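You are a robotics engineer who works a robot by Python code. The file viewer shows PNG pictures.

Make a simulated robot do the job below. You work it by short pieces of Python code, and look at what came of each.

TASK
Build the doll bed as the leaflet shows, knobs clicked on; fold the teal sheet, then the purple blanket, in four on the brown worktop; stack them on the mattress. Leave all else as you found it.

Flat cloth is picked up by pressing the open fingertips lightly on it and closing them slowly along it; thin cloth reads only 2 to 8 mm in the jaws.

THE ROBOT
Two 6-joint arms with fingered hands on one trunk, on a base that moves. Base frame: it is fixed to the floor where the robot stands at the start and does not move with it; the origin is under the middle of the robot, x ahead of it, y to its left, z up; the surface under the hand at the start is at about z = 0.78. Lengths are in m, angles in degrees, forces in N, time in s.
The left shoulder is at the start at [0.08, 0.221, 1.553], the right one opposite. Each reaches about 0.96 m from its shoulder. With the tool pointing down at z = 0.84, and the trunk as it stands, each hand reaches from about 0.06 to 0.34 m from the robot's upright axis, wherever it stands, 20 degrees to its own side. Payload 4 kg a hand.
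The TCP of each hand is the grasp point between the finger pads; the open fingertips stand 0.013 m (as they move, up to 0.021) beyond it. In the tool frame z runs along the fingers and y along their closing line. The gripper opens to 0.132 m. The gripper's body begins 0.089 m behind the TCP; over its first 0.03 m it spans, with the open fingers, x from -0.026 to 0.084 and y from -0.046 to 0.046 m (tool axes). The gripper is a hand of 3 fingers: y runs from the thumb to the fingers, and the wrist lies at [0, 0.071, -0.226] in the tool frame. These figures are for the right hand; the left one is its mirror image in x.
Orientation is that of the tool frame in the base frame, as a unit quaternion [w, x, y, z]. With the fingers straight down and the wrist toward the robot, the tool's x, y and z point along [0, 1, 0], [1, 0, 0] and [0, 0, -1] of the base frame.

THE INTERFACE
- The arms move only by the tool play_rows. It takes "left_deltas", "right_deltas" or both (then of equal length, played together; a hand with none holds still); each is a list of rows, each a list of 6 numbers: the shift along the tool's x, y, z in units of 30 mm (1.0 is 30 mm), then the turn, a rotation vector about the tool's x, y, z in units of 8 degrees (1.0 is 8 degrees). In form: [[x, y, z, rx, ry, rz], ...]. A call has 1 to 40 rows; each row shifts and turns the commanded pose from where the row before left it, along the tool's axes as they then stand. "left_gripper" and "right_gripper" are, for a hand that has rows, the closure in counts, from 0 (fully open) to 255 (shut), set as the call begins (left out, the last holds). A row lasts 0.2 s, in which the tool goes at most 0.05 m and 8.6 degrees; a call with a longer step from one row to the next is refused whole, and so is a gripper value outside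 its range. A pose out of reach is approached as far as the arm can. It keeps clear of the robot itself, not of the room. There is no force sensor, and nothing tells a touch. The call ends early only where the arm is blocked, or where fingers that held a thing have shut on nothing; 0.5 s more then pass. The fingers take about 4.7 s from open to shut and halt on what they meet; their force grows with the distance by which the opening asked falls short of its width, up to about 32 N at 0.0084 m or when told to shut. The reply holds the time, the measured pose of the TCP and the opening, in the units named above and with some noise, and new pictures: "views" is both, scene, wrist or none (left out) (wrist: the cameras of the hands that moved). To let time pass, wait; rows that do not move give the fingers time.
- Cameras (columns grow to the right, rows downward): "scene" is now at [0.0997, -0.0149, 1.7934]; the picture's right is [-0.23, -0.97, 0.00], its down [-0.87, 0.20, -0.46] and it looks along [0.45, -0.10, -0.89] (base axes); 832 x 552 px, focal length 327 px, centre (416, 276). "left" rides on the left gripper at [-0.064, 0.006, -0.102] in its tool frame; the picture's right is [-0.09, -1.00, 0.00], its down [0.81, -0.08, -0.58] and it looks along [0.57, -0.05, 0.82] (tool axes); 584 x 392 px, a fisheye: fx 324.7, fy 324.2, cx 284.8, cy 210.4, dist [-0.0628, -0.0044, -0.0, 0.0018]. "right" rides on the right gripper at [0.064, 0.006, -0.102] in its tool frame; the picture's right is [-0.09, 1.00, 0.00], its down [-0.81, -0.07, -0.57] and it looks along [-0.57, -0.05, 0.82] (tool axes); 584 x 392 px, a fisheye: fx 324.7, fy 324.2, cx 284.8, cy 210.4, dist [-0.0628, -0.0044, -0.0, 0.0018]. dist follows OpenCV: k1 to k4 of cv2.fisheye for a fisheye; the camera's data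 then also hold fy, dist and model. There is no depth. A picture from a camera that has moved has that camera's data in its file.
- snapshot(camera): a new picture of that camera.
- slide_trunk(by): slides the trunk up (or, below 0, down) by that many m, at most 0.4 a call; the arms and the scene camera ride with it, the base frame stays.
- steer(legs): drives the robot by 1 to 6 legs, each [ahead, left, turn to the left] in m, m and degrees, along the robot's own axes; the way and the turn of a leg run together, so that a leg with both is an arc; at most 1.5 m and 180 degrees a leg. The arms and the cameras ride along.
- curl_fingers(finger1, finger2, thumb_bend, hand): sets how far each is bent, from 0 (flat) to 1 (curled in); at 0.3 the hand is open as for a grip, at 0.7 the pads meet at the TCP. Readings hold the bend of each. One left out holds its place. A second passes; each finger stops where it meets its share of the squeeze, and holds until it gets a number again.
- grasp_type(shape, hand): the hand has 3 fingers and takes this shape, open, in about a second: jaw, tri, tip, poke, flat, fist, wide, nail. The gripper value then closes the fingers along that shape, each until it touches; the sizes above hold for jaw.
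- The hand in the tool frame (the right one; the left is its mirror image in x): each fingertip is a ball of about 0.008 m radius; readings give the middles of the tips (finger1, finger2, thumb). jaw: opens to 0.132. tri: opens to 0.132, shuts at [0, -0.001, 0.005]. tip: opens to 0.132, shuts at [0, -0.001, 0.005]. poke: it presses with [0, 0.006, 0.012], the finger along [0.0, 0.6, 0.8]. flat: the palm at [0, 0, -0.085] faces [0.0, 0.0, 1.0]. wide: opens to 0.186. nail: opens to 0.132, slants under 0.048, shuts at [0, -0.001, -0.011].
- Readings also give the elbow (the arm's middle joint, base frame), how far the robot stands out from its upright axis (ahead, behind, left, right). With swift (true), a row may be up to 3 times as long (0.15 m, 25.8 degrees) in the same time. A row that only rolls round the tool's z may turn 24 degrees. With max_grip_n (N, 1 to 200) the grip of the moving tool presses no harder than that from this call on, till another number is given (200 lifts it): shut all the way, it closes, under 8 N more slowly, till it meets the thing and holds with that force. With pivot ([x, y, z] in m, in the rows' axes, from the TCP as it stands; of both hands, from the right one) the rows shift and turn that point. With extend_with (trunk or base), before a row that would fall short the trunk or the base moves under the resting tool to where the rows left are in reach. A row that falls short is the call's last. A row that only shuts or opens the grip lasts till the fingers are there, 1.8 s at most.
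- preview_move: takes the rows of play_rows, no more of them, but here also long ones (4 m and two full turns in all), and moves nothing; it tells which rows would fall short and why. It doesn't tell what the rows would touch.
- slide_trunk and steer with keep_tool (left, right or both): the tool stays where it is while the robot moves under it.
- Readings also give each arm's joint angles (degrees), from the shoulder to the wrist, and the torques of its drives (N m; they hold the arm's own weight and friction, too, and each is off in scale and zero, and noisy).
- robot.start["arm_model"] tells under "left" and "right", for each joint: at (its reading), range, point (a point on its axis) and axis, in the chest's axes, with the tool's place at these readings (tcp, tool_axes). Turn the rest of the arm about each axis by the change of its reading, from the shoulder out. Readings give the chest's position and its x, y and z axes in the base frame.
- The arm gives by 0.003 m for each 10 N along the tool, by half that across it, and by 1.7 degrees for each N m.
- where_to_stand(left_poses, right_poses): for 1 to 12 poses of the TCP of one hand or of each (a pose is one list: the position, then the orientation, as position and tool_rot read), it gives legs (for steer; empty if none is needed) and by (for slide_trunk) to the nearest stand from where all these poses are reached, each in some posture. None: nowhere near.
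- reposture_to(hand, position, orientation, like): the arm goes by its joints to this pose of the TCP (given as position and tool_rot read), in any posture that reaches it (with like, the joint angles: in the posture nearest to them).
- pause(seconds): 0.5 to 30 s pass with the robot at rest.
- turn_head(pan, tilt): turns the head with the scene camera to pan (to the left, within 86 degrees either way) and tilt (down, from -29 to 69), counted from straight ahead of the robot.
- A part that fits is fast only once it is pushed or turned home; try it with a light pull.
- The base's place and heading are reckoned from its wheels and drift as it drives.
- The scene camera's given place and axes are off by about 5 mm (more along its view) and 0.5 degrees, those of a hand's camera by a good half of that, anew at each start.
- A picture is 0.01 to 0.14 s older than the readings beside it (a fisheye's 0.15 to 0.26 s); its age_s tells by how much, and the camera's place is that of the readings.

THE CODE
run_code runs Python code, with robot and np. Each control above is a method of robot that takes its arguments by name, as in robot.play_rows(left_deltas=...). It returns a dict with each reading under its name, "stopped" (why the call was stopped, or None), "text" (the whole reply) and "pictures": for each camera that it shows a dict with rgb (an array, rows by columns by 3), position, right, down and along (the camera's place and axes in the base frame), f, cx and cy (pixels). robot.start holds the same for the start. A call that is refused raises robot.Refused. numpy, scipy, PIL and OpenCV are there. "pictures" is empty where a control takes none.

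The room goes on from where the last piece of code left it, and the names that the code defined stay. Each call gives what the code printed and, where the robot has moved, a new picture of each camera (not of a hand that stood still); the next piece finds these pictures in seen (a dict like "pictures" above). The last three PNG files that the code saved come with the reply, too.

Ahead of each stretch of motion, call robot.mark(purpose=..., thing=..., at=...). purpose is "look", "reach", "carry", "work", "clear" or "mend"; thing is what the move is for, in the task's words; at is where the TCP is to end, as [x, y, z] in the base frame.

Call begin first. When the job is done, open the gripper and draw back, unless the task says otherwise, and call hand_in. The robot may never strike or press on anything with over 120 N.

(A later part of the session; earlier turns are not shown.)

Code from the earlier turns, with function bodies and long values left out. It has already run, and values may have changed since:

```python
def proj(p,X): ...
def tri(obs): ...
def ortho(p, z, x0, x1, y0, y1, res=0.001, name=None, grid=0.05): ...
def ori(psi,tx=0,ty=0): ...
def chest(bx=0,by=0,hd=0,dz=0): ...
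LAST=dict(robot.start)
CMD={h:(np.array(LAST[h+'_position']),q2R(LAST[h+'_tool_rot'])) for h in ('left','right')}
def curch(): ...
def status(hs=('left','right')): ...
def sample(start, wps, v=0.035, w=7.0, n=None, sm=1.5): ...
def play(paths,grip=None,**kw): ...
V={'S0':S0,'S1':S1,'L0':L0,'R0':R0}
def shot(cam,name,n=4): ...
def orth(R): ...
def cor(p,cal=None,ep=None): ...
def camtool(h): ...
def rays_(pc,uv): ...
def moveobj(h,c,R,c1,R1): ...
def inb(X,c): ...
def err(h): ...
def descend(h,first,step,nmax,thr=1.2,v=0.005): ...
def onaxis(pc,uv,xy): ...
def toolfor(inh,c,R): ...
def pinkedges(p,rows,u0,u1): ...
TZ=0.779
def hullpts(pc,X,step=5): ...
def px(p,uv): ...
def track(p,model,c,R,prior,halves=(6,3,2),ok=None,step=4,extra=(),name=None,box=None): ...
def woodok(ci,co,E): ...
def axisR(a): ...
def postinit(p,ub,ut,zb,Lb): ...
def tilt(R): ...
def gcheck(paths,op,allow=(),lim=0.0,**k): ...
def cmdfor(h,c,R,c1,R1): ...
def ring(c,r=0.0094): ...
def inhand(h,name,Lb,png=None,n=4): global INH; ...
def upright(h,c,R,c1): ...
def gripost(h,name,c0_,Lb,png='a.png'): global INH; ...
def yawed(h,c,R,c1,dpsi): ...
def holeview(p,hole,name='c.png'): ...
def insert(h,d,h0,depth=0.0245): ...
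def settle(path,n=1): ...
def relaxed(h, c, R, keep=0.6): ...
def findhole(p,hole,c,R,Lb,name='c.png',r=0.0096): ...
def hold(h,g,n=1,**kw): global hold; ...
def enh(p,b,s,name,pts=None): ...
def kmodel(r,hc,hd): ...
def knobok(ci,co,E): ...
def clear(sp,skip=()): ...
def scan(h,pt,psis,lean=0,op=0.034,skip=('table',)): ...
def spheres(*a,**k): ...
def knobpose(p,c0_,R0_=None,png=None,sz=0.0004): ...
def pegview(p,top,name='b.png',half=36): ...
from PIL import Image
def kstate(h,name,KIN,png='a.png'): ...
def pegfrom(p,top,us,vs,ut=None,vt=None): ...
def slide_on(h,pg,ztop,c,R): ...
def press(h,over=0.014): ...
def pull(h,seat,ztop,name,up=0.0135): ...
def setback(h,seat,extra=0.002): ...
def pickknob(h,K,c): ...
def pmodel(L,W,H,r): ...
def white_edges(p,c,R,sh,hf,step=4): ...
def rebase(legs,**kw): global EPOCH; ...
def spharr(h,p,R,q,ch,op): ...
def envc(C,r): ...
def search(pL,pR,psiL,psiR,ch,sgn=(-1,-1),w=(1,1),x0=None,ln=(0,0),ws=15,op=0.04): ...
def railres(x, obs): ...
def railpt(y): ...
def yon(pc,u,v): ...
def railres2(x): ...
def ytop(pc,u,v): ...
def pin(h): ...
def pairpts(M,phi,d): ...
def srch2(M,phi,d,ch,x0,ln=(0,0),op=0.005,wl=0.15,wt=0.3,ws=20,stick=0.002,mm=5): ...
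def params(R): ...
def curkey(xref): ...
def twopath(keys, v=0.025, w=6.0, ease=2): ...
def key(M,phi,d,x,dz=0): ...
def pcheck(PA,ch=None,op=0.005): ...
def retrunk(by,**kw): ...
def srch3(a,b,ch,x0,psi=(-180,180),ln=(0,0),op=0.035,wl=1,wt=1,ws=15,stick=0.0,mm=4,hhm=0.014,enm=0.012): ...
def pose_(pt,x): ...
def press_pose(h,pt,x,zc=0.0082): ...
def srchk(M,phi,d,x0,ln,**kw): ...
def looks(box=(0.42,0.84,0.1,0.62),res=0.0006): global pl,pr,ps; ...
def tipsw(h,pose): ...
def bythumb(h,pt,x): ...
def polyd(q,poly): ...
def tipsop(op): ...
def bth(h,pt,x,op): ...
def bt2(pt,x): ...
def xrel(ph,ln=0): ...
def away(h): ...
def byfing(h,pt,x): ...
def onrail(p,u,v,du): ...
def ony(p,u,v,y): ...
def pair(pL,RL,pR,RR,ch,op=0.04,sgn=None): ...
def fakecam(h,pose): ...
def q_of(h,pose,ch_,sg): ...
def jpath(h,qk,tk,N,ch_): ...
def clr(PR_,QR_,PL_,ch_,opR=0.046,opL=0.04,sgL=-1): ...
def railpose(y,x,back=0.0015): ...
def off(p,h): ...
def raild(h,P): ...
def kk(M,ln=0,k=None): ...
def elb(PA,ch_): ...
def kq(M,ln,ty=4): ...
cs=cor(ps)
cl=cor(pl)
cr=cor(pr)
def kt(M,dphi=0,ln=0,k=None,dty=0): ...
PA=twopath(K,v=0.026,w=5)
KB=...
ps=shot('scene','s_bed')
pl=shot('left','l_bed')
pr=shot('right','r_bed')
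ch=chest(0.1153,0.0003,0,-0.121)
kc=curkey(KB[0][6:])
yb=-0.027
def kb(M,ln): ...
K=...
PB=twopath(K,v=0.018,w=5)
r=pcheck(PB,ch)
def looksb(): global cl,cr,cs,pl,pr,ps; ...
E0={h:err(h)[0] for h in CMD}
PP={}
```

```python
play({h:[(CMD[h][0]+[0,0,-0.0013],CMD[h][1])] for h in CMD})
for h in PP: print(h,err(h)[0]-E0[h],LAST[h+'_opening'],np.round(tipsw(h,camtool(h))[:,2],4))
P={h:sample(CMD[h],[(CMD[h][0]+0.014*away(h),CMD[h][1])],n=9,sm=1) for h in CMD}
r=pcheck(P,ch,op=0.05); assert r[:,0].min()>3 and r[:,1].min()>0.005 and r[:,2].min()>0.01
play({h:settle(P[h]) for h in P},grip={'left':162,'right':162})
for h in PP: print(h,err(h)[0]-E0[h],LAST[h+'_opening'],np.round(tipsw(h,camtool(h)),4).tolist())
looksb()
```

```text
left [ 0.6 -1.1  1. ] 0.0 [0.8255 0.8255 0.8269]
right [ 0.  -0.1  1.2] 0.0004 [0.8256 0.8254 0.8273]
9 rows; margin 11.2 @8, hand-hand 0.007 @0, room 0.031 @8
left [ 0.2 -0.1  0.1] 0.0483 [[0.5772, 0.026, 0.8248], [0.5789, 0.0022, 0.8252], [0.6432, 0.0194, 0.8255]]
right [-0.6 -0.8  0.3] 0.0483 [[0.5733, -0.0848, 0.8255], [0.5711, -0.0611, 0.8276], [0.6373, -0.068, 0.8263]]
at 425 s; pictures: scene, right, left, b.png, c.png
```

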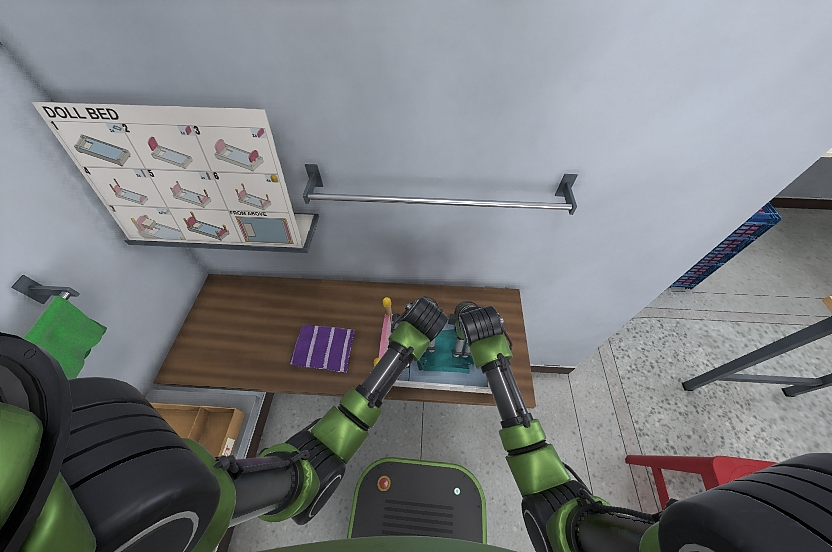

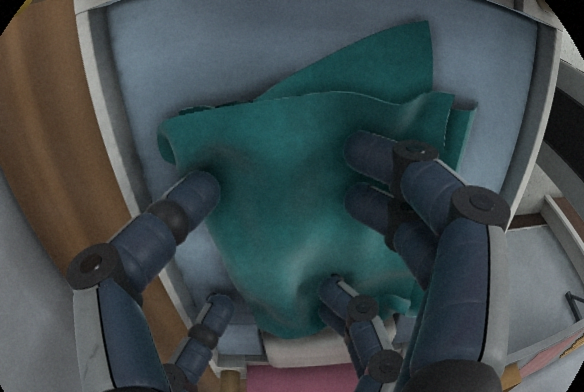

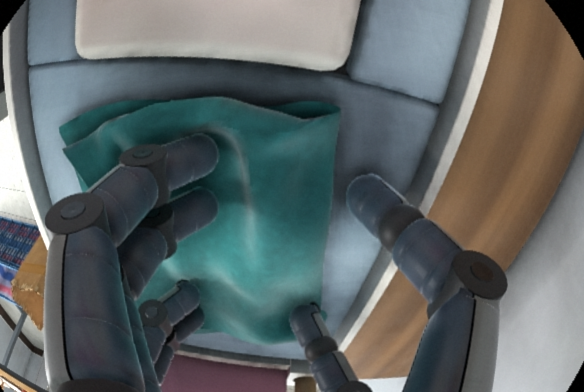

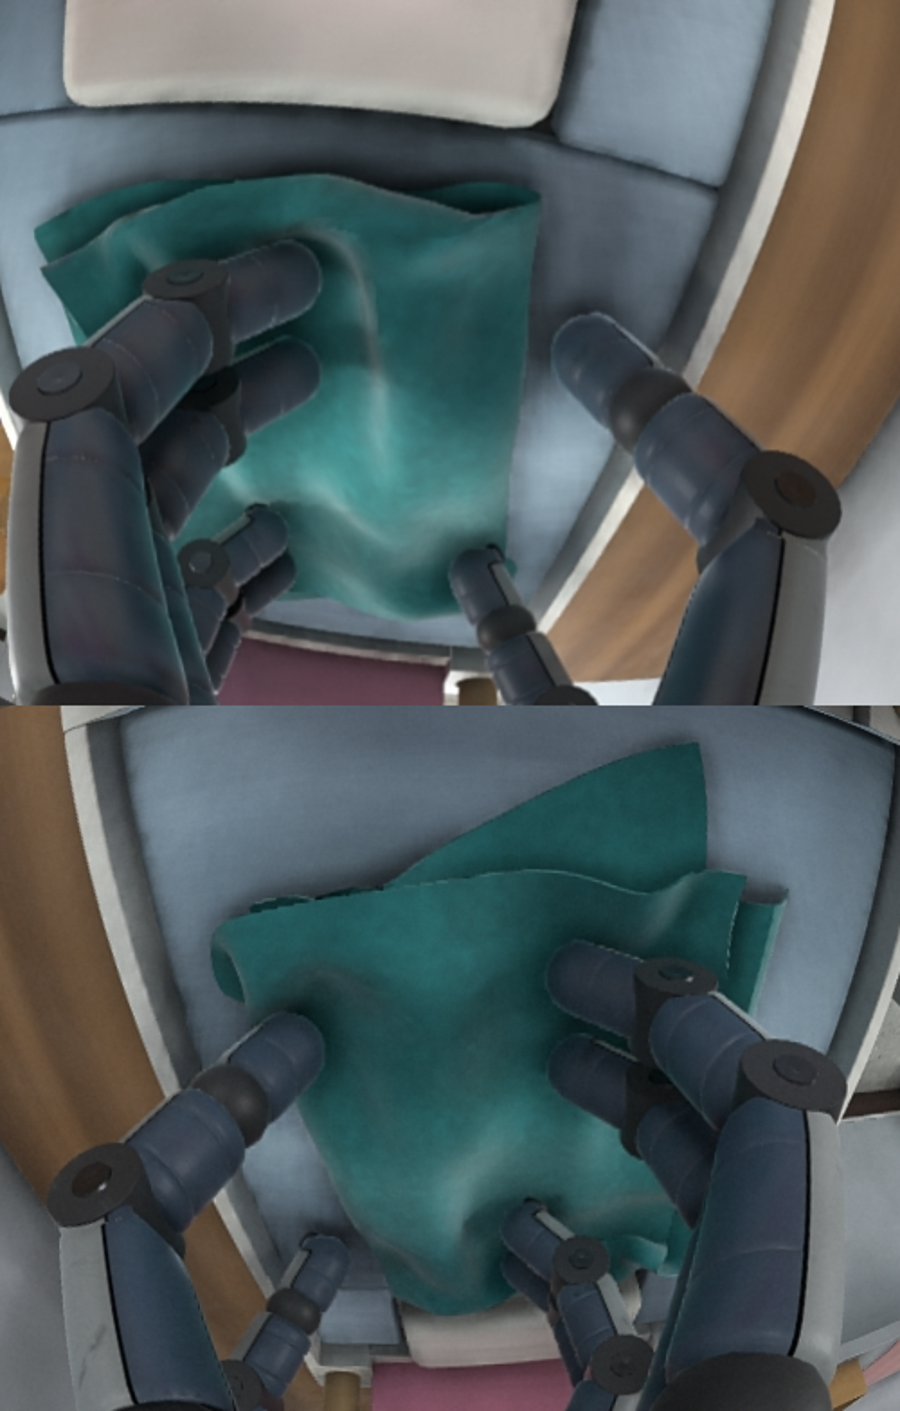

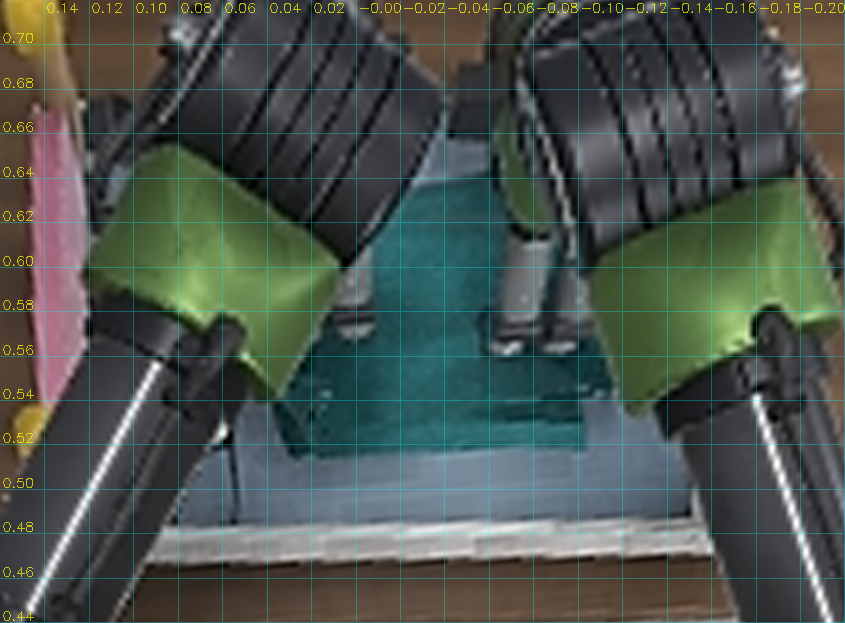

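```python
robot.mark(purpose='clear',thing='teal sheet',at=[0.595,0.0,0.985])
xp=np.array([-181,-1,3.2,182,-1,-3.2])
P={'left':sample(CMD['left'],[(CMD['left'][0]+[0,0,0.07],CMD['left'][1]),(np.array([0.595,0.055,0.95]),ori(-178,-1,3.2)),(np.array([0.595,0.125,0.985]),ori(*xp[:3]))],n=9),
   'right':sample(CMD['right'],[(CMD['right'][0]+[0,0,0.07],CMD['right'][1]),(np.array([0.595,-0.037,0.95]),ori(183,-1,-4.5)),(np.array([0.595,0.028,0.985]),ori(*xp[3:]))],n=9)}
r=pcheck(P,ch,op=0.048); print(np.round(r.T,3)); assert r[:,0].min()>3 and r[:,1].min()>0.005 and r[:,2].min()>0.01
play({h:settle(P[h]) for h in P},grip={'left':184,'right':184})
looksb()
ortho(cr,0.82,0.46,0.70,-0.17,0.09,res=0.0003,name='a.png',grid=0.02)
```

```text
9 rows; margin 5.0 @8, hand-hand 0.007 @0, room 0.036 @7
[[10.984 10.426 10.134 11.481 13.747 15.815 10.978  6.658  4.969]
 [ 0.007  0.007  0.008  0.01   0.012  0.014  0.014  0.014  0.014]
 [ 0.039  0.05   0.066  0.075  0.064  0.049  0.036  0.036  0.039]]
at 428 s; pictures: scene, right, left, b.png, c.png, a.png
```

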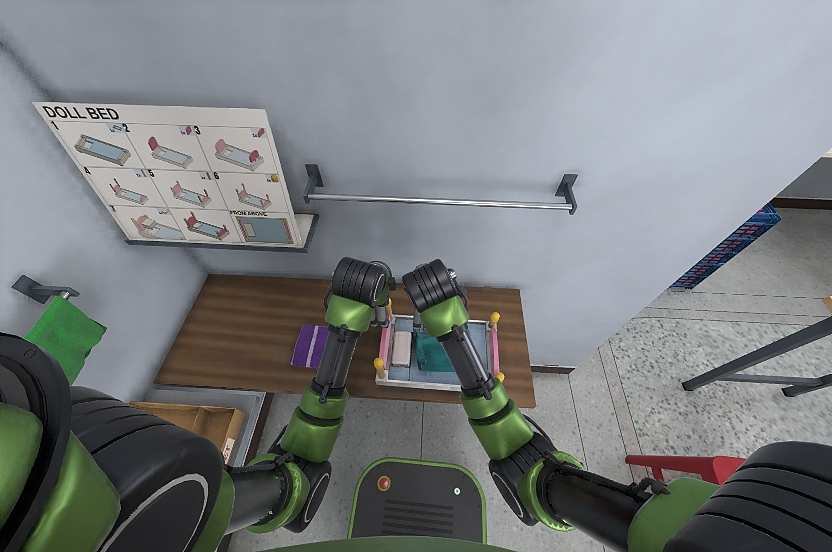

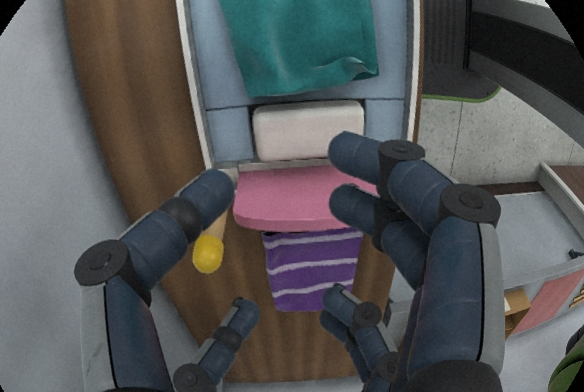

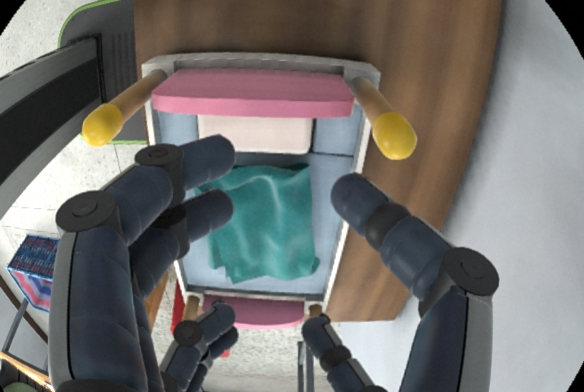

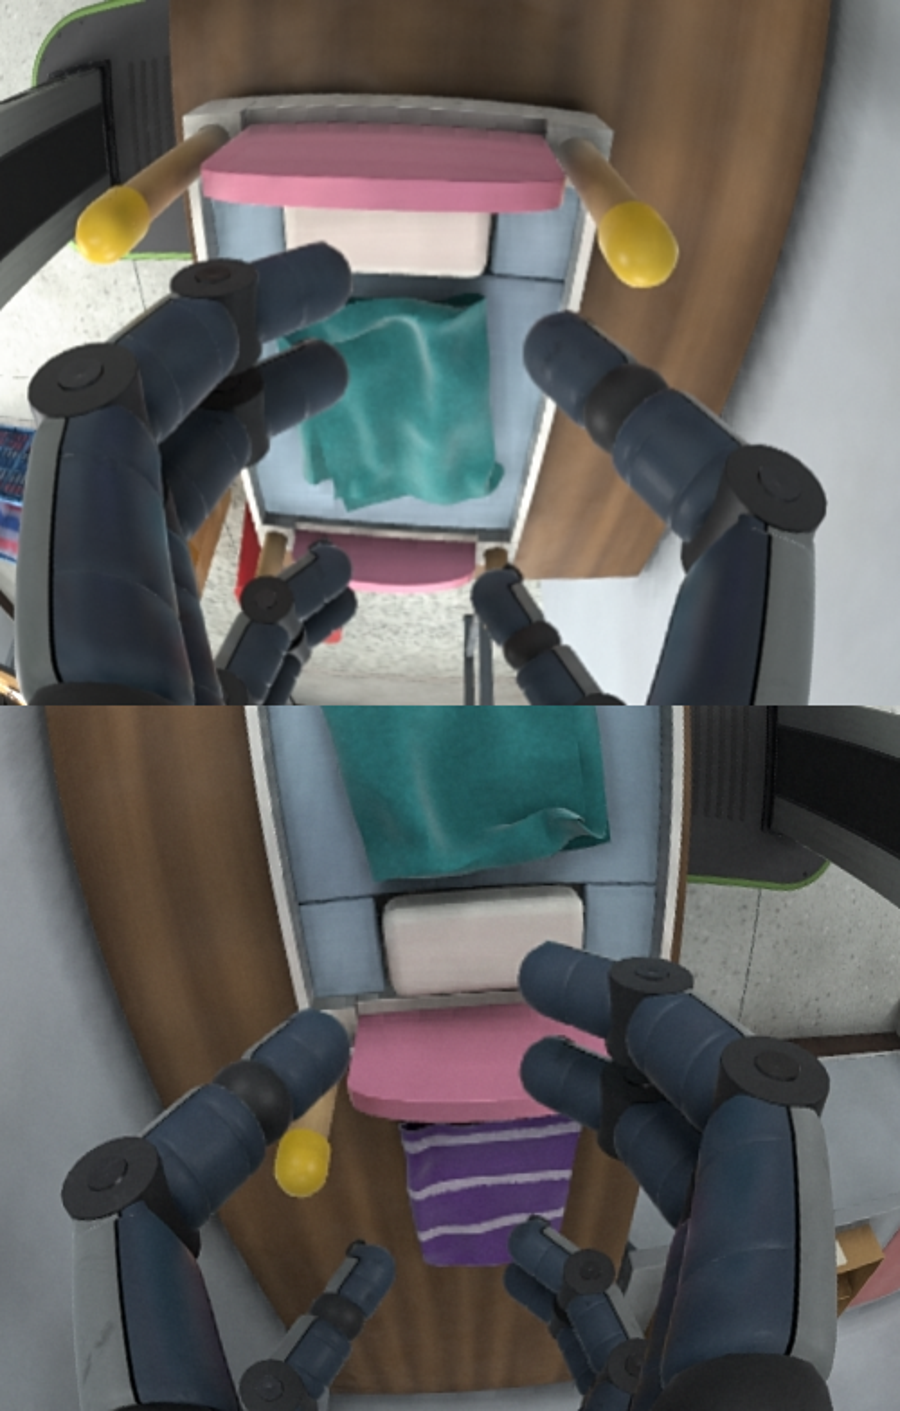

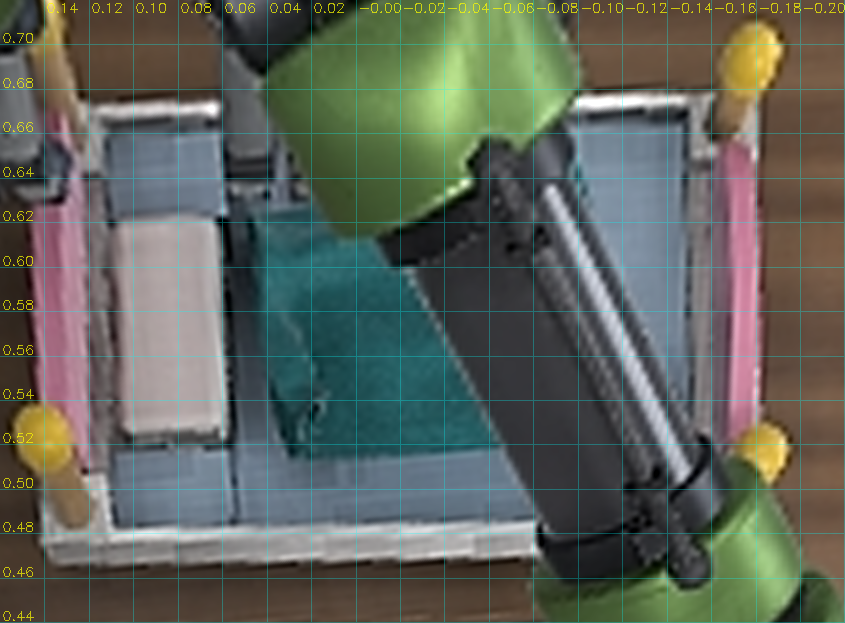

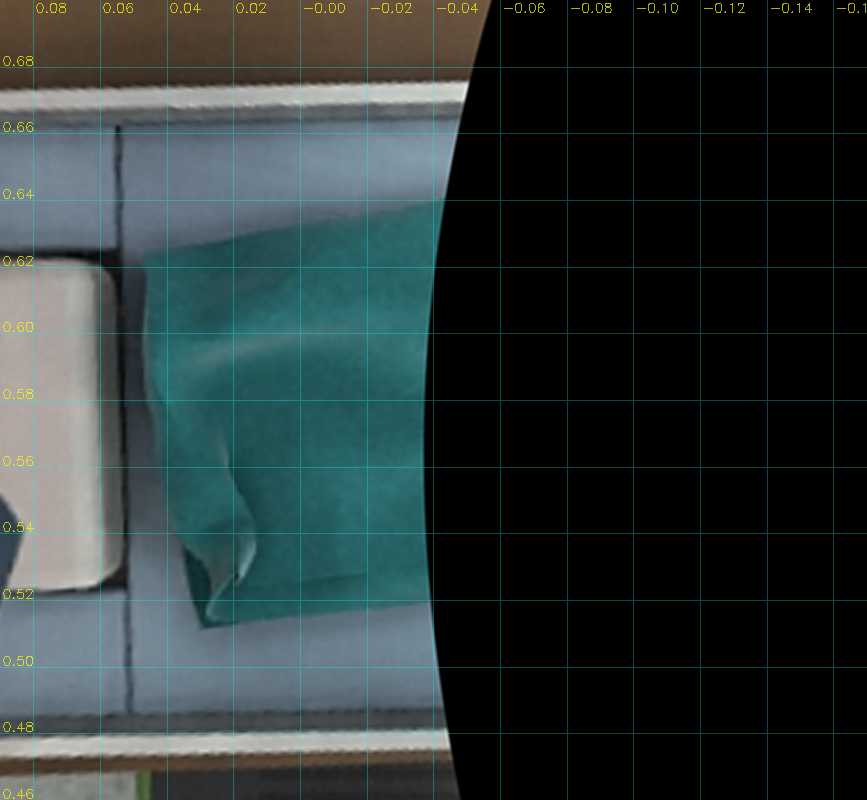

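```python
robot.mark(purpose='reach',thing='purple blanket',at=[0.60,0.264,0.79])
rebase([[0,0.215,0]])
ch=chest(LAST['robot x, y, heading'][0]-0.0025,LAST['robot x, y, heading'][1]-0.0015,0,-0.121)
aP,bP=np.array([0.598,0.354,TZ+0.01]),np.array([0.598,0.264,TZ+0.01])
xp=srch3(aP,bP,ch,xp,psi=(-180,180),ln=(-0.7,-0.7),op=0.04,wl=20,wt=2,ws=10,mm=4,hhm=0.007)
up=np.array([0,0,0.032])
eo={h:np.array(err(h)[0])/1000 for h in CMD}; print(eo)
PA={h:sample(CMD[h],[off(pose_(pt+[0,-0.004,0.11],x),h),off(pose_(pt+up,x),h)],n=8) for h,pt,x in (('left',aP,xp[:3]),('right',bP,xp[3:]))}
r=pcheck(PA,ch,op=0.04); assert r[:,0].min()>3 and r[:,1].min()>0.004 and r[:,2].min()>0.01
play({h:settle(PA[h]) for h in PA}); status()
looks((0.42,0.84,0.1,0.62)); cl=cor(pl); cr=cor(pr)
for h,c in (('left',cl),('right',cr)):
    T=tipsw(h,camtool(h)); print(h,np.round(T,4).tolist(),err(h)); T[:,2]=TZ+0.008
    enh(c,(110,30,470,360),2.8,h[0]+'.png',pts=proj(c,T))
```

```text
None [0.1206, 0.2113, 0.2] [0.1223, 0.2132, 1.432]
[0.598 0.354 0.789] [0.598 0.264 0.789] (0.5, 0.0, [-181.1, -0.7, 3.1, 181.9, -0.7, -3.3], 5, 0.007, 0.035)
{'left': array([ 0.0016,  0.0022, -0.0054]), 'right': array([ 0.0015,  0.004 , -0.001 ])}
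8 rows; margin 4.3 @3, hand-hand 0.009 @7, room 0.037 @1
t 432.6 stopped None chest [0.1221, 0.2113, 1.432]
  left [0.5984 0.3514 0.8269] err mm [ 1.9 -0.6 -3.5] rot err [-0.36 -0.23  0.26] open 0.0363 q [-11.7, -7.0, 0.0, 103.1, -5.0, -56.6, -166.9] tq [-0.37, 8.55, 0.19, 7.45, -0.08, 0.38, -0.12]
  right [0.5972 0.2625 0.8261] err mm [0.6 2.7 0.1] rot err [-0.1  -0.2   0.59] open 0.0361 q [-37.9, 5.1, 0.0, 89.7, -22.4, -61.5, -138.4] tq [0.62, 11.43, -0.4, 6.25, -0.37, 0.6, -0.05]
left [[0.5733, 0.366, 0.821], [0.5723, 0.3413, 0.8211], [0.6255, 0.3529, 0.8211]] (array([ 2.3,  1.2, -4.4]), array([-0.4 , -0.13,  0.3 ]))
right [[0.5728, 0.2492, 0.8201], [0.5723, 0.2741, 0.8216], [0.6244, 0.2635, 0.8207]] (array([ 1.5,  1.9, -0.8]), array([-0.1 , -0.13,  0.62]))
at 433 s; pictures: scene, right, left, c.png, l.png, r.png
```

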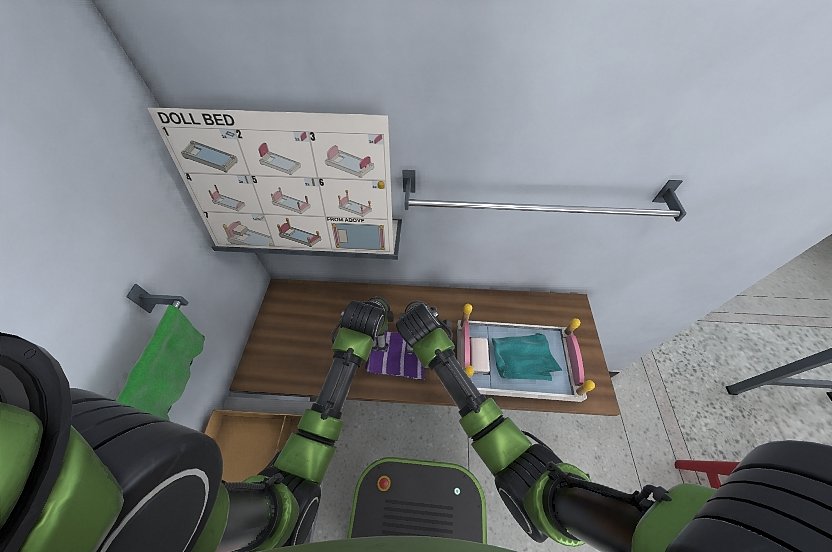

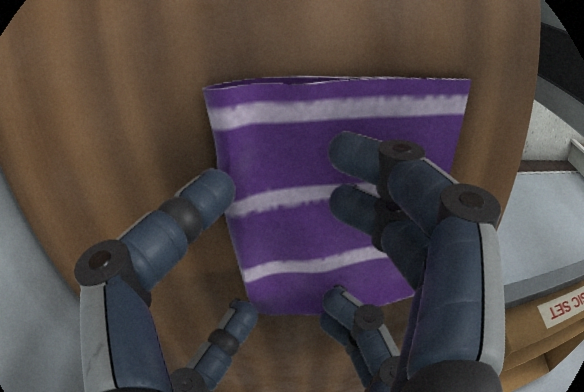

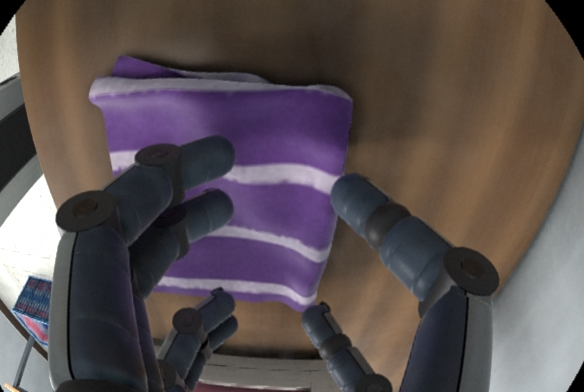

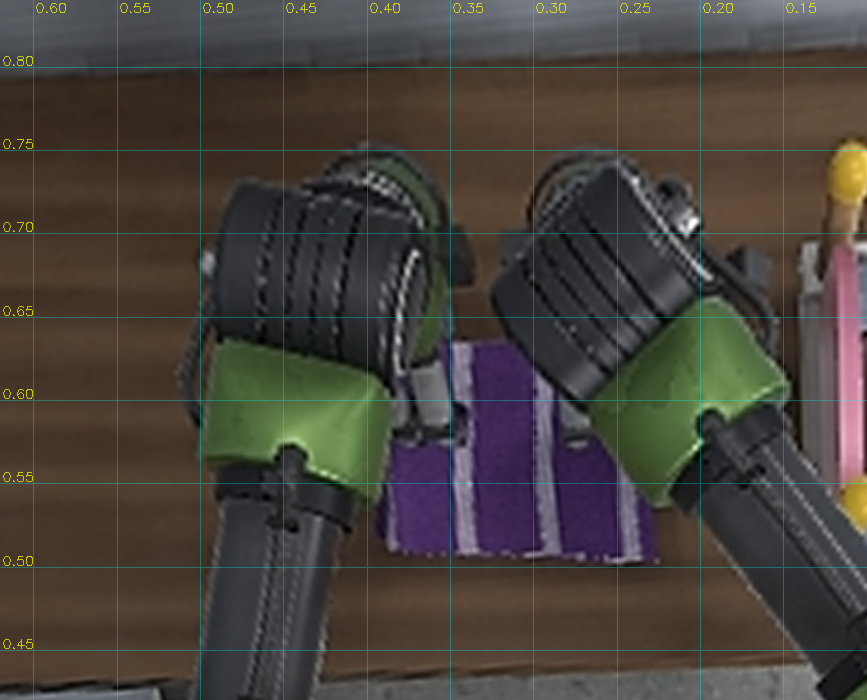

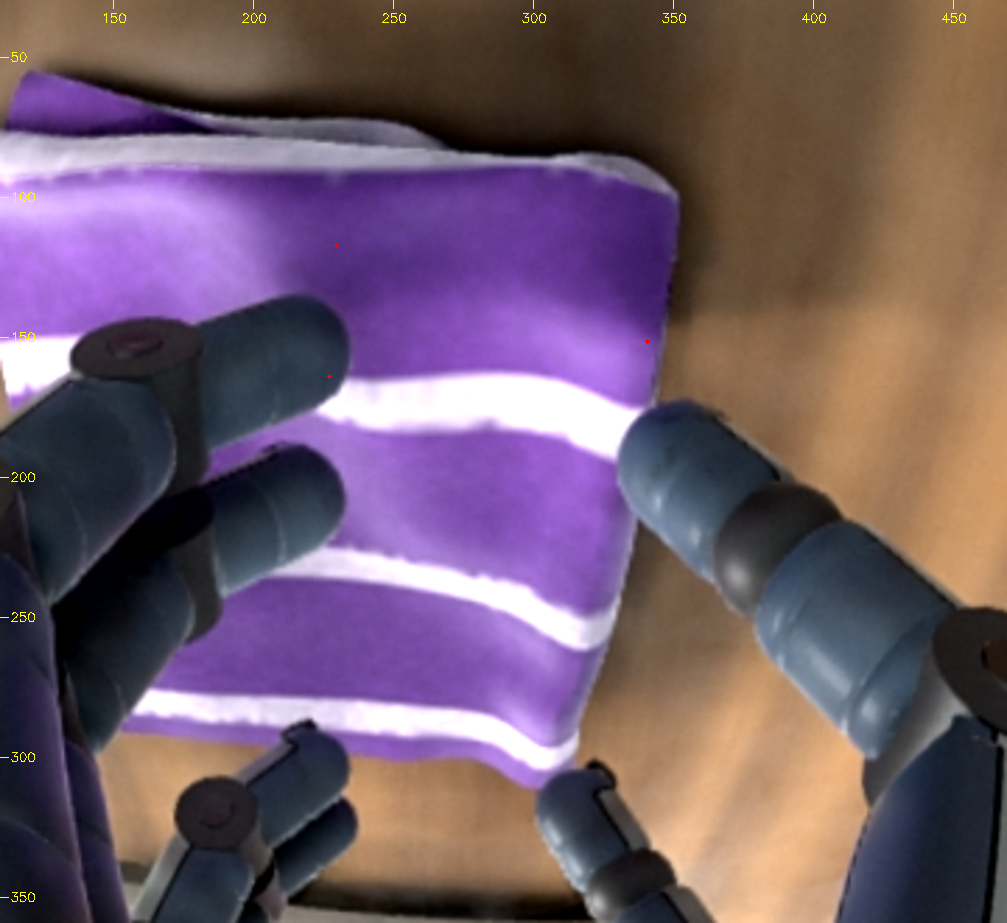

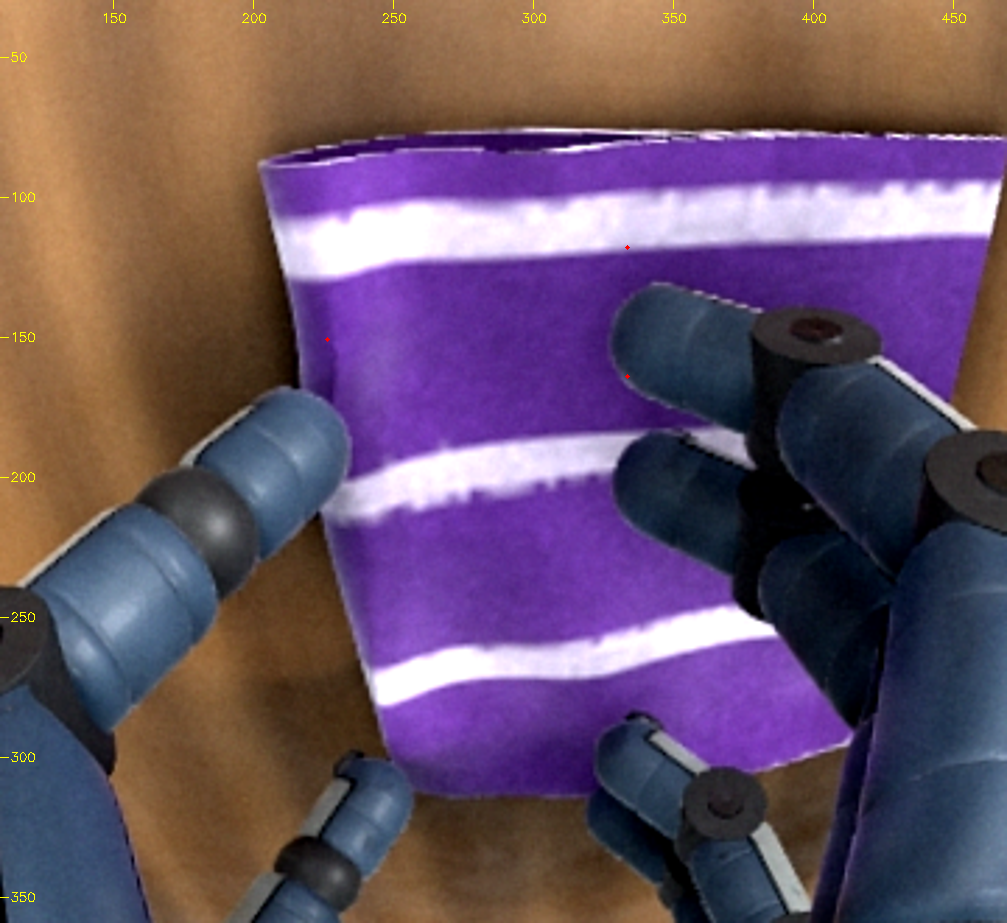

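```python
PP={}; E0={h:err(h)[0] for h in CMD}
for h,xc in (('left',0.5875),('right',0.5895)):
    T=tipsw(h,camtool(h)); c=(T[2]+T[:2].mean(0))/2
    PP[h]=(CMD[h][0]+np.array([xc-c[0],0,TZ+0.0118-c[2]]),CMD[h][1])
P={h:sample(CMD[h],[(PP[h][0]+[0,0,0.018],PP[h][1]),PP[h]],n=6) for h in PP}
play({h:settle(P[h]) for h in PP},grip={'left':174,'right':174})
for h in PP: print(h,err(h)[0]-E0[h],LAST[h+'_opening'],np.round((tipsw(h,camtool(h))-[0,0,TZ])*1000,1).tolist())
looks((0.42,0.84,0.1,0.62))
```

```text
left [-0.7 -0.2  0.9] 0.042 [[558.3, 365.5, 12.2], [556.9, 340.5, 13.7], [616.6, 352.4, 14.1]]
right [0.1 0.5 1.4] 0.0418 [[560.3, 248.8, 12.3], [559.3, 273.1, 13.7], [619.4, 263.5, 14.4]]
at 434 s; pictures: scene, right, left, b.png, c.png
```

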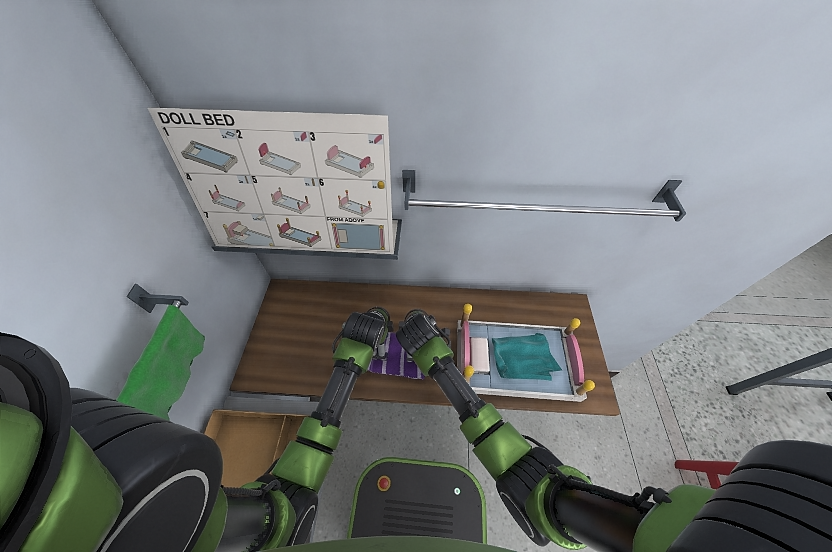

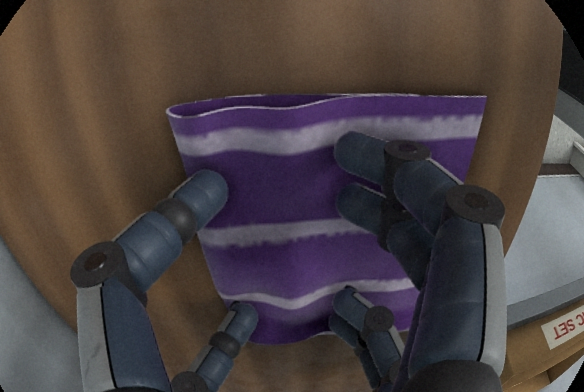

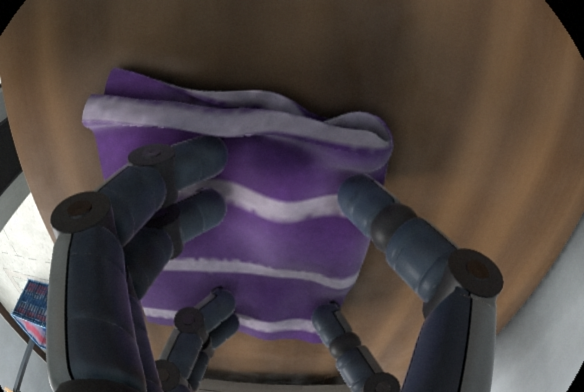

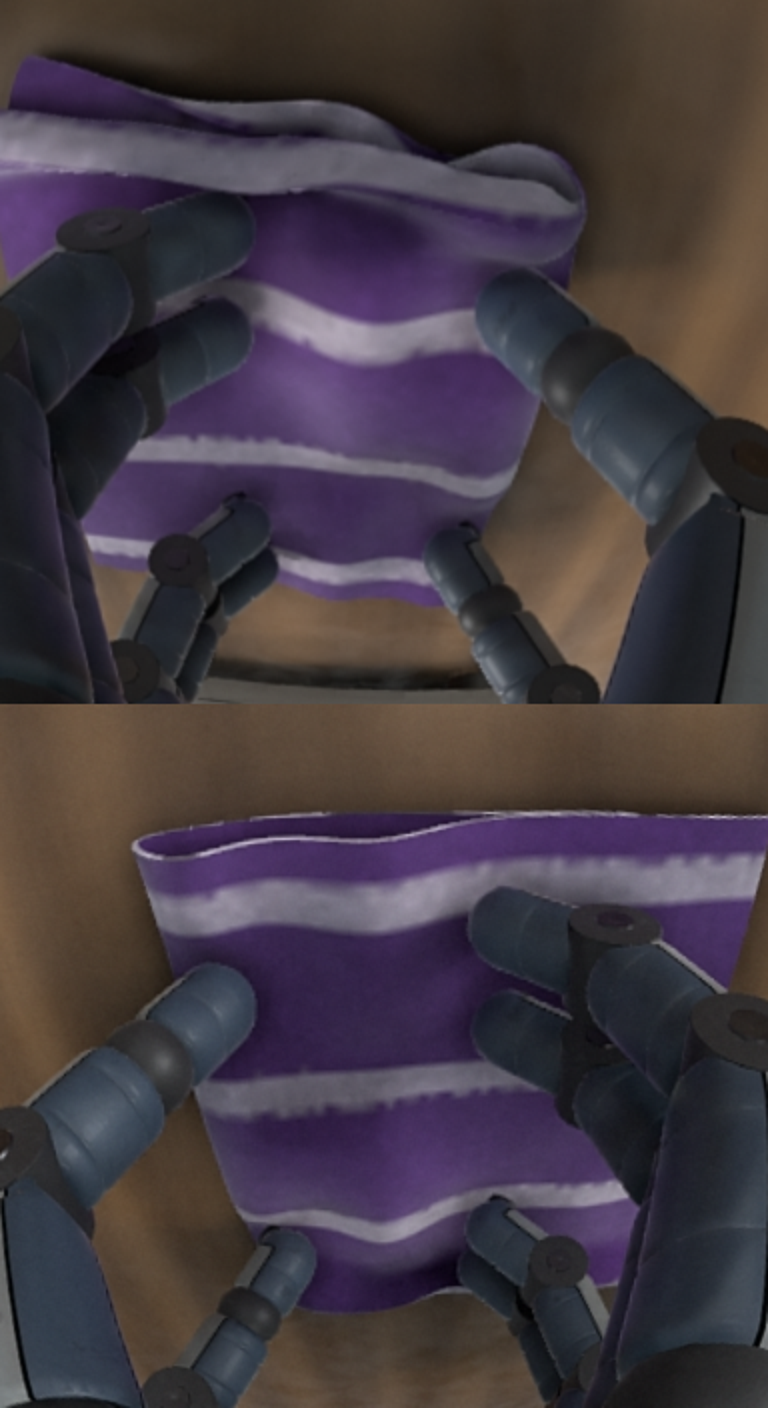

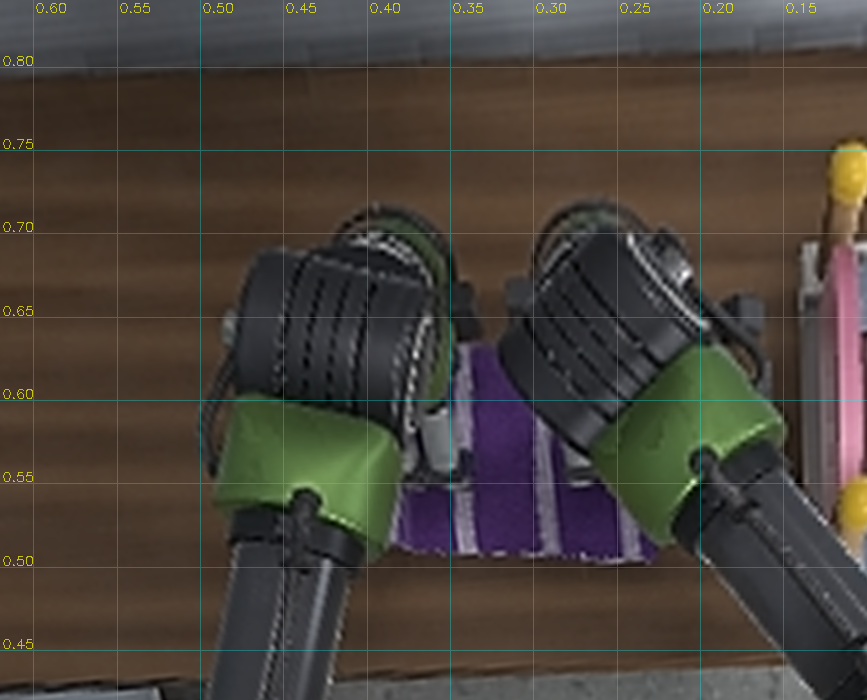

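```python
robot.mark(purpose='carry',thing='purple blanket',at=[0.59,-0.085,0.84])
play({h:[(CMD[h][0]+[0,0,-d],CMD[h][1])] for h,d in (('left',0.0025),('right',0.0022))})
for h in PP: print(h,err(h)[0]-E0[h],np.round((tipsw(h,camtool(h))[:,2]-TZ)*1000,1))
hold(['left','right'],255,9,max_grip_n=8)
for h in PP: print(h,err(h)[0]-E0[h],LAST[h+'_opening'],np.round((tipsw(h,camtool(h))-[0,0,TZ])*1000,1).tolist())
play({h:settle(sample(CMD[h],[(CMD[h][0]+[0,0,0.04],CMD[h][1])],n=5)) for h in PP})
status(); looks((0.42,0.84,0.1,0.62))
```

```text
left [-0.2 -0.2  2.6] [11.4 12.9 11.2]
right [0.3 0.7 3.3] [12.  13.3 14.1]
left [ 0.  -0.4  2.6] 0.0057 [[577.6, 364.9, 11.7], [579.7, 340.4, 11.4], [599.5, 352.3, 13.2]]
right [0.4 1.6 3.4] 0.0061 [[576.8, 251.0, 12.4], [580.8, 274.9, 12.2], [599.9, 263.6, 13.1]]
t 440.6 stopped None chest [0.1219, 0.2112, 1.432]
  left [0.586  0.351  0.8348] err mm [ 1.2 -1.  -2.8] rot err [-0.36 -0.23  0.26] open 0.0046 q [-12.1, -8.8, 0.0, 106.1, -5.3, -57.9, -166.5] tq [1.65, 8.43, 0.74, 6.83, -0.34, 0.26, -0.19]
  right [0.5883 0.2631 0.8334] err mm [ 0.7  3.3 -0.4] rot err [ 0.06 -0.2   0.67] open 0.0048 q [-38.7, 4.1, 0.0, 92.1, -22.6, -63.1, -138.2] tq [0.32, 10.75, -0.57, 6.12, -0.77, 0.42, -0.22]
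at 441 s; pictures: scene, right, left, b.png, c.png
```

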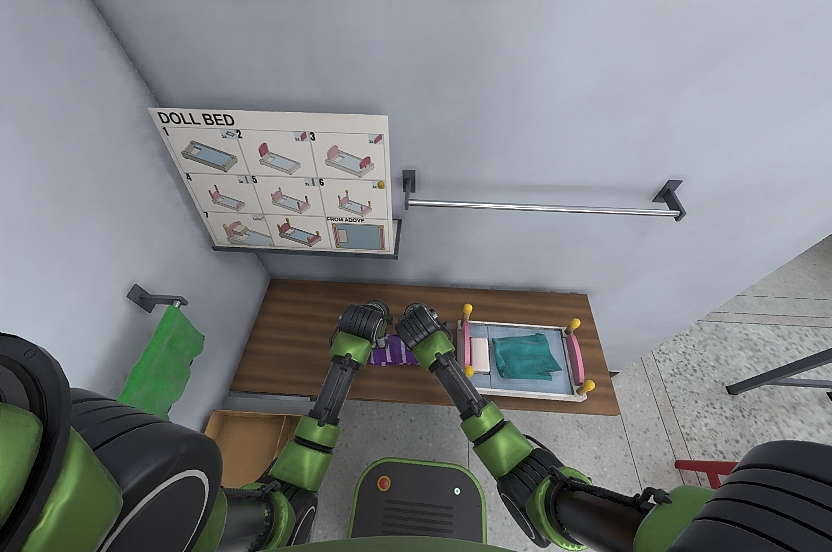

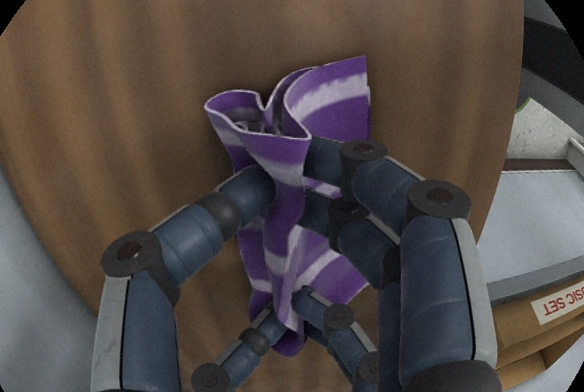

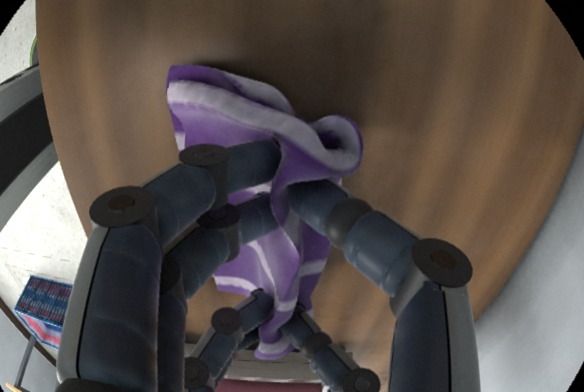

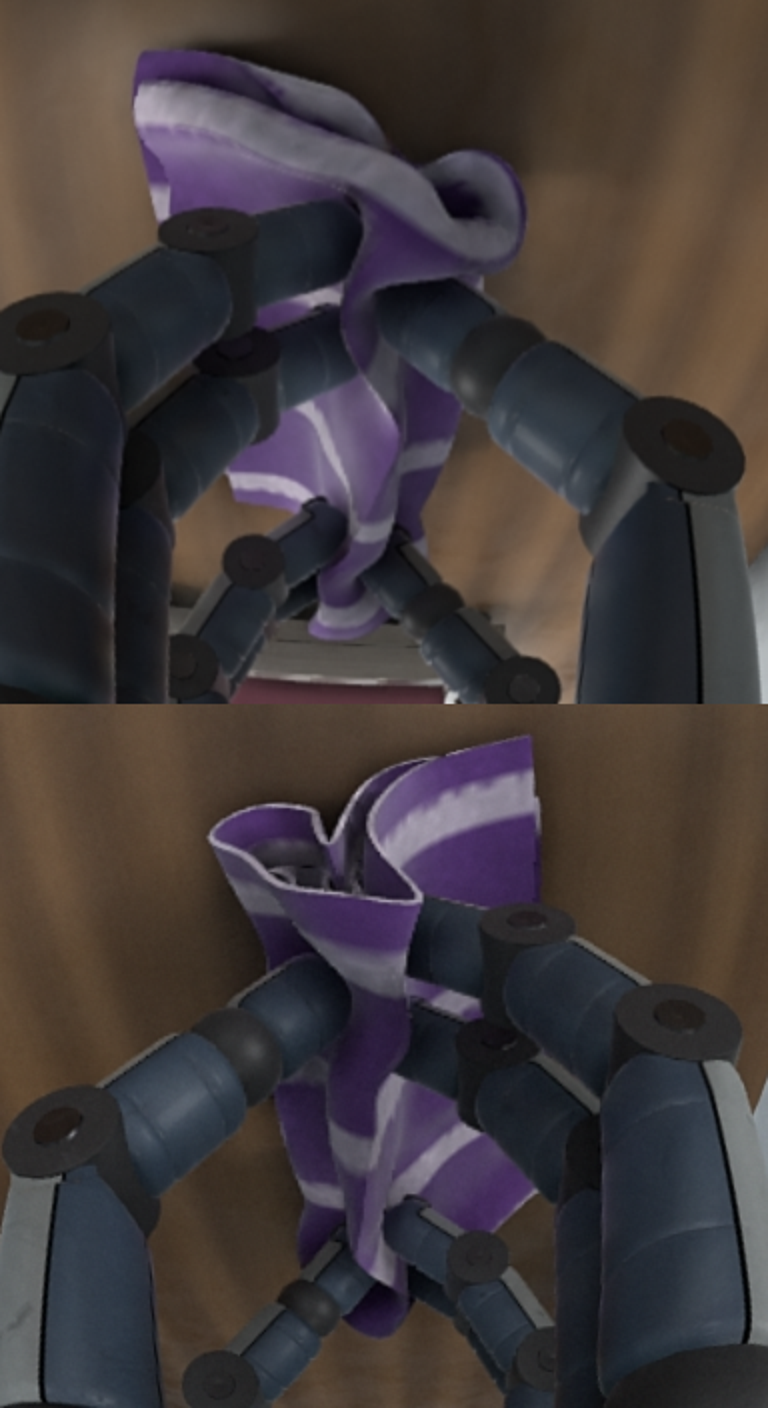

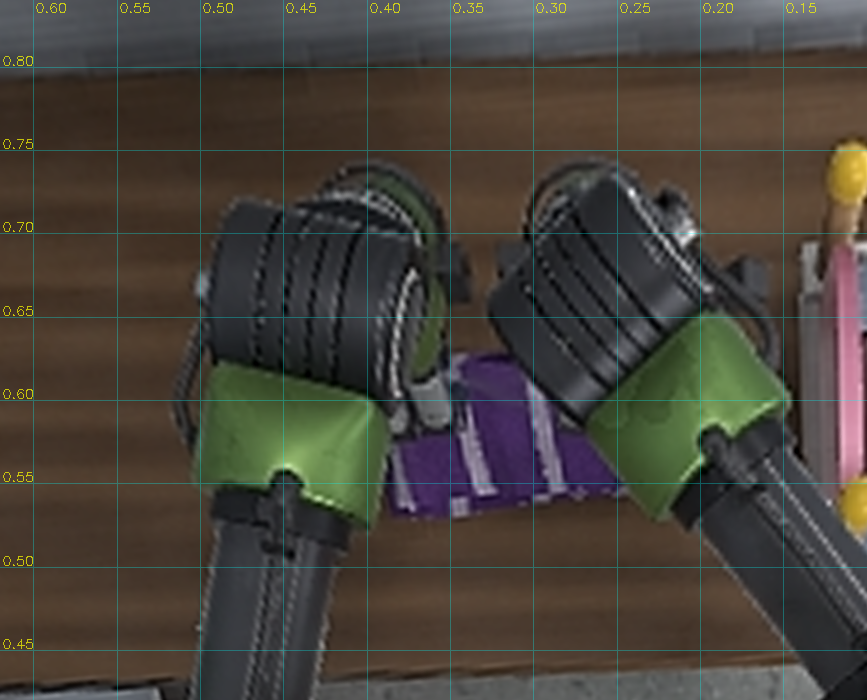

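```python
ch=curch(); kP=curkey(xp); print(np.round(kP,3))
def kp(M,dphi=0,ln=0): return kt(M,dphi,ln,k=kP)
K=[kP,kp(kP[:3]+[0,0,0.055]),kp([0.578,0.28,0.955],1,-3),kp([0.565,0.225,1.002],3,-6)]
PA=twopath(K,v=0.024,w=5); r=pcheck(PA,ch)
assert r[:,0].min()>3 and r[:,1].min()>0.005 and r[:,2].min()>0.01
play(PA); assert not LAST['stopped']
rebase([[0,-0.21,0]]); status()
looksb()
```

```text
[   0.586    0.306    0.832    1.728    0.092    0.004 -181.08    -0.694    3.051  181.939   -0.696   -3.282]
11 rows; margin 4.1 @3, hand-hand 0.008 @10, room 0.049 @0
None [0.1201, 0.0055, -0.3] [0.1234, 0.0033, 1.432]
t 445.6 stopped None chest [0.1234, 0.0033, 1.432]
  left [0.564  0.061  1.0048] err mm [ 0.7 -0.3 -3.1] rot err [-0.15 -0.17  0.26] open 0.0046 q [-25.7, 2.8, 0.0, 124.7, -12.6, -95.8, -156.0] tq [0.51, 12.05, 0.22, 5.75, -0.54, 0.24, -0.2]
  right [ 0.5713 -0.0272  1.0037] err mm [ 1.2  3.3 -0.2] rot err [-0.07 -0.22  0.42] open 0.0048 q [-28.2, 5.2, 0.0, 121.6, -10.3, -94.4, -159.3] tq [0.95, 10.53, -1.31, 4.88, -0.57, 0.53, -0.25]
at 446 s; pictures: scene, right, left, b.png, c.png
```

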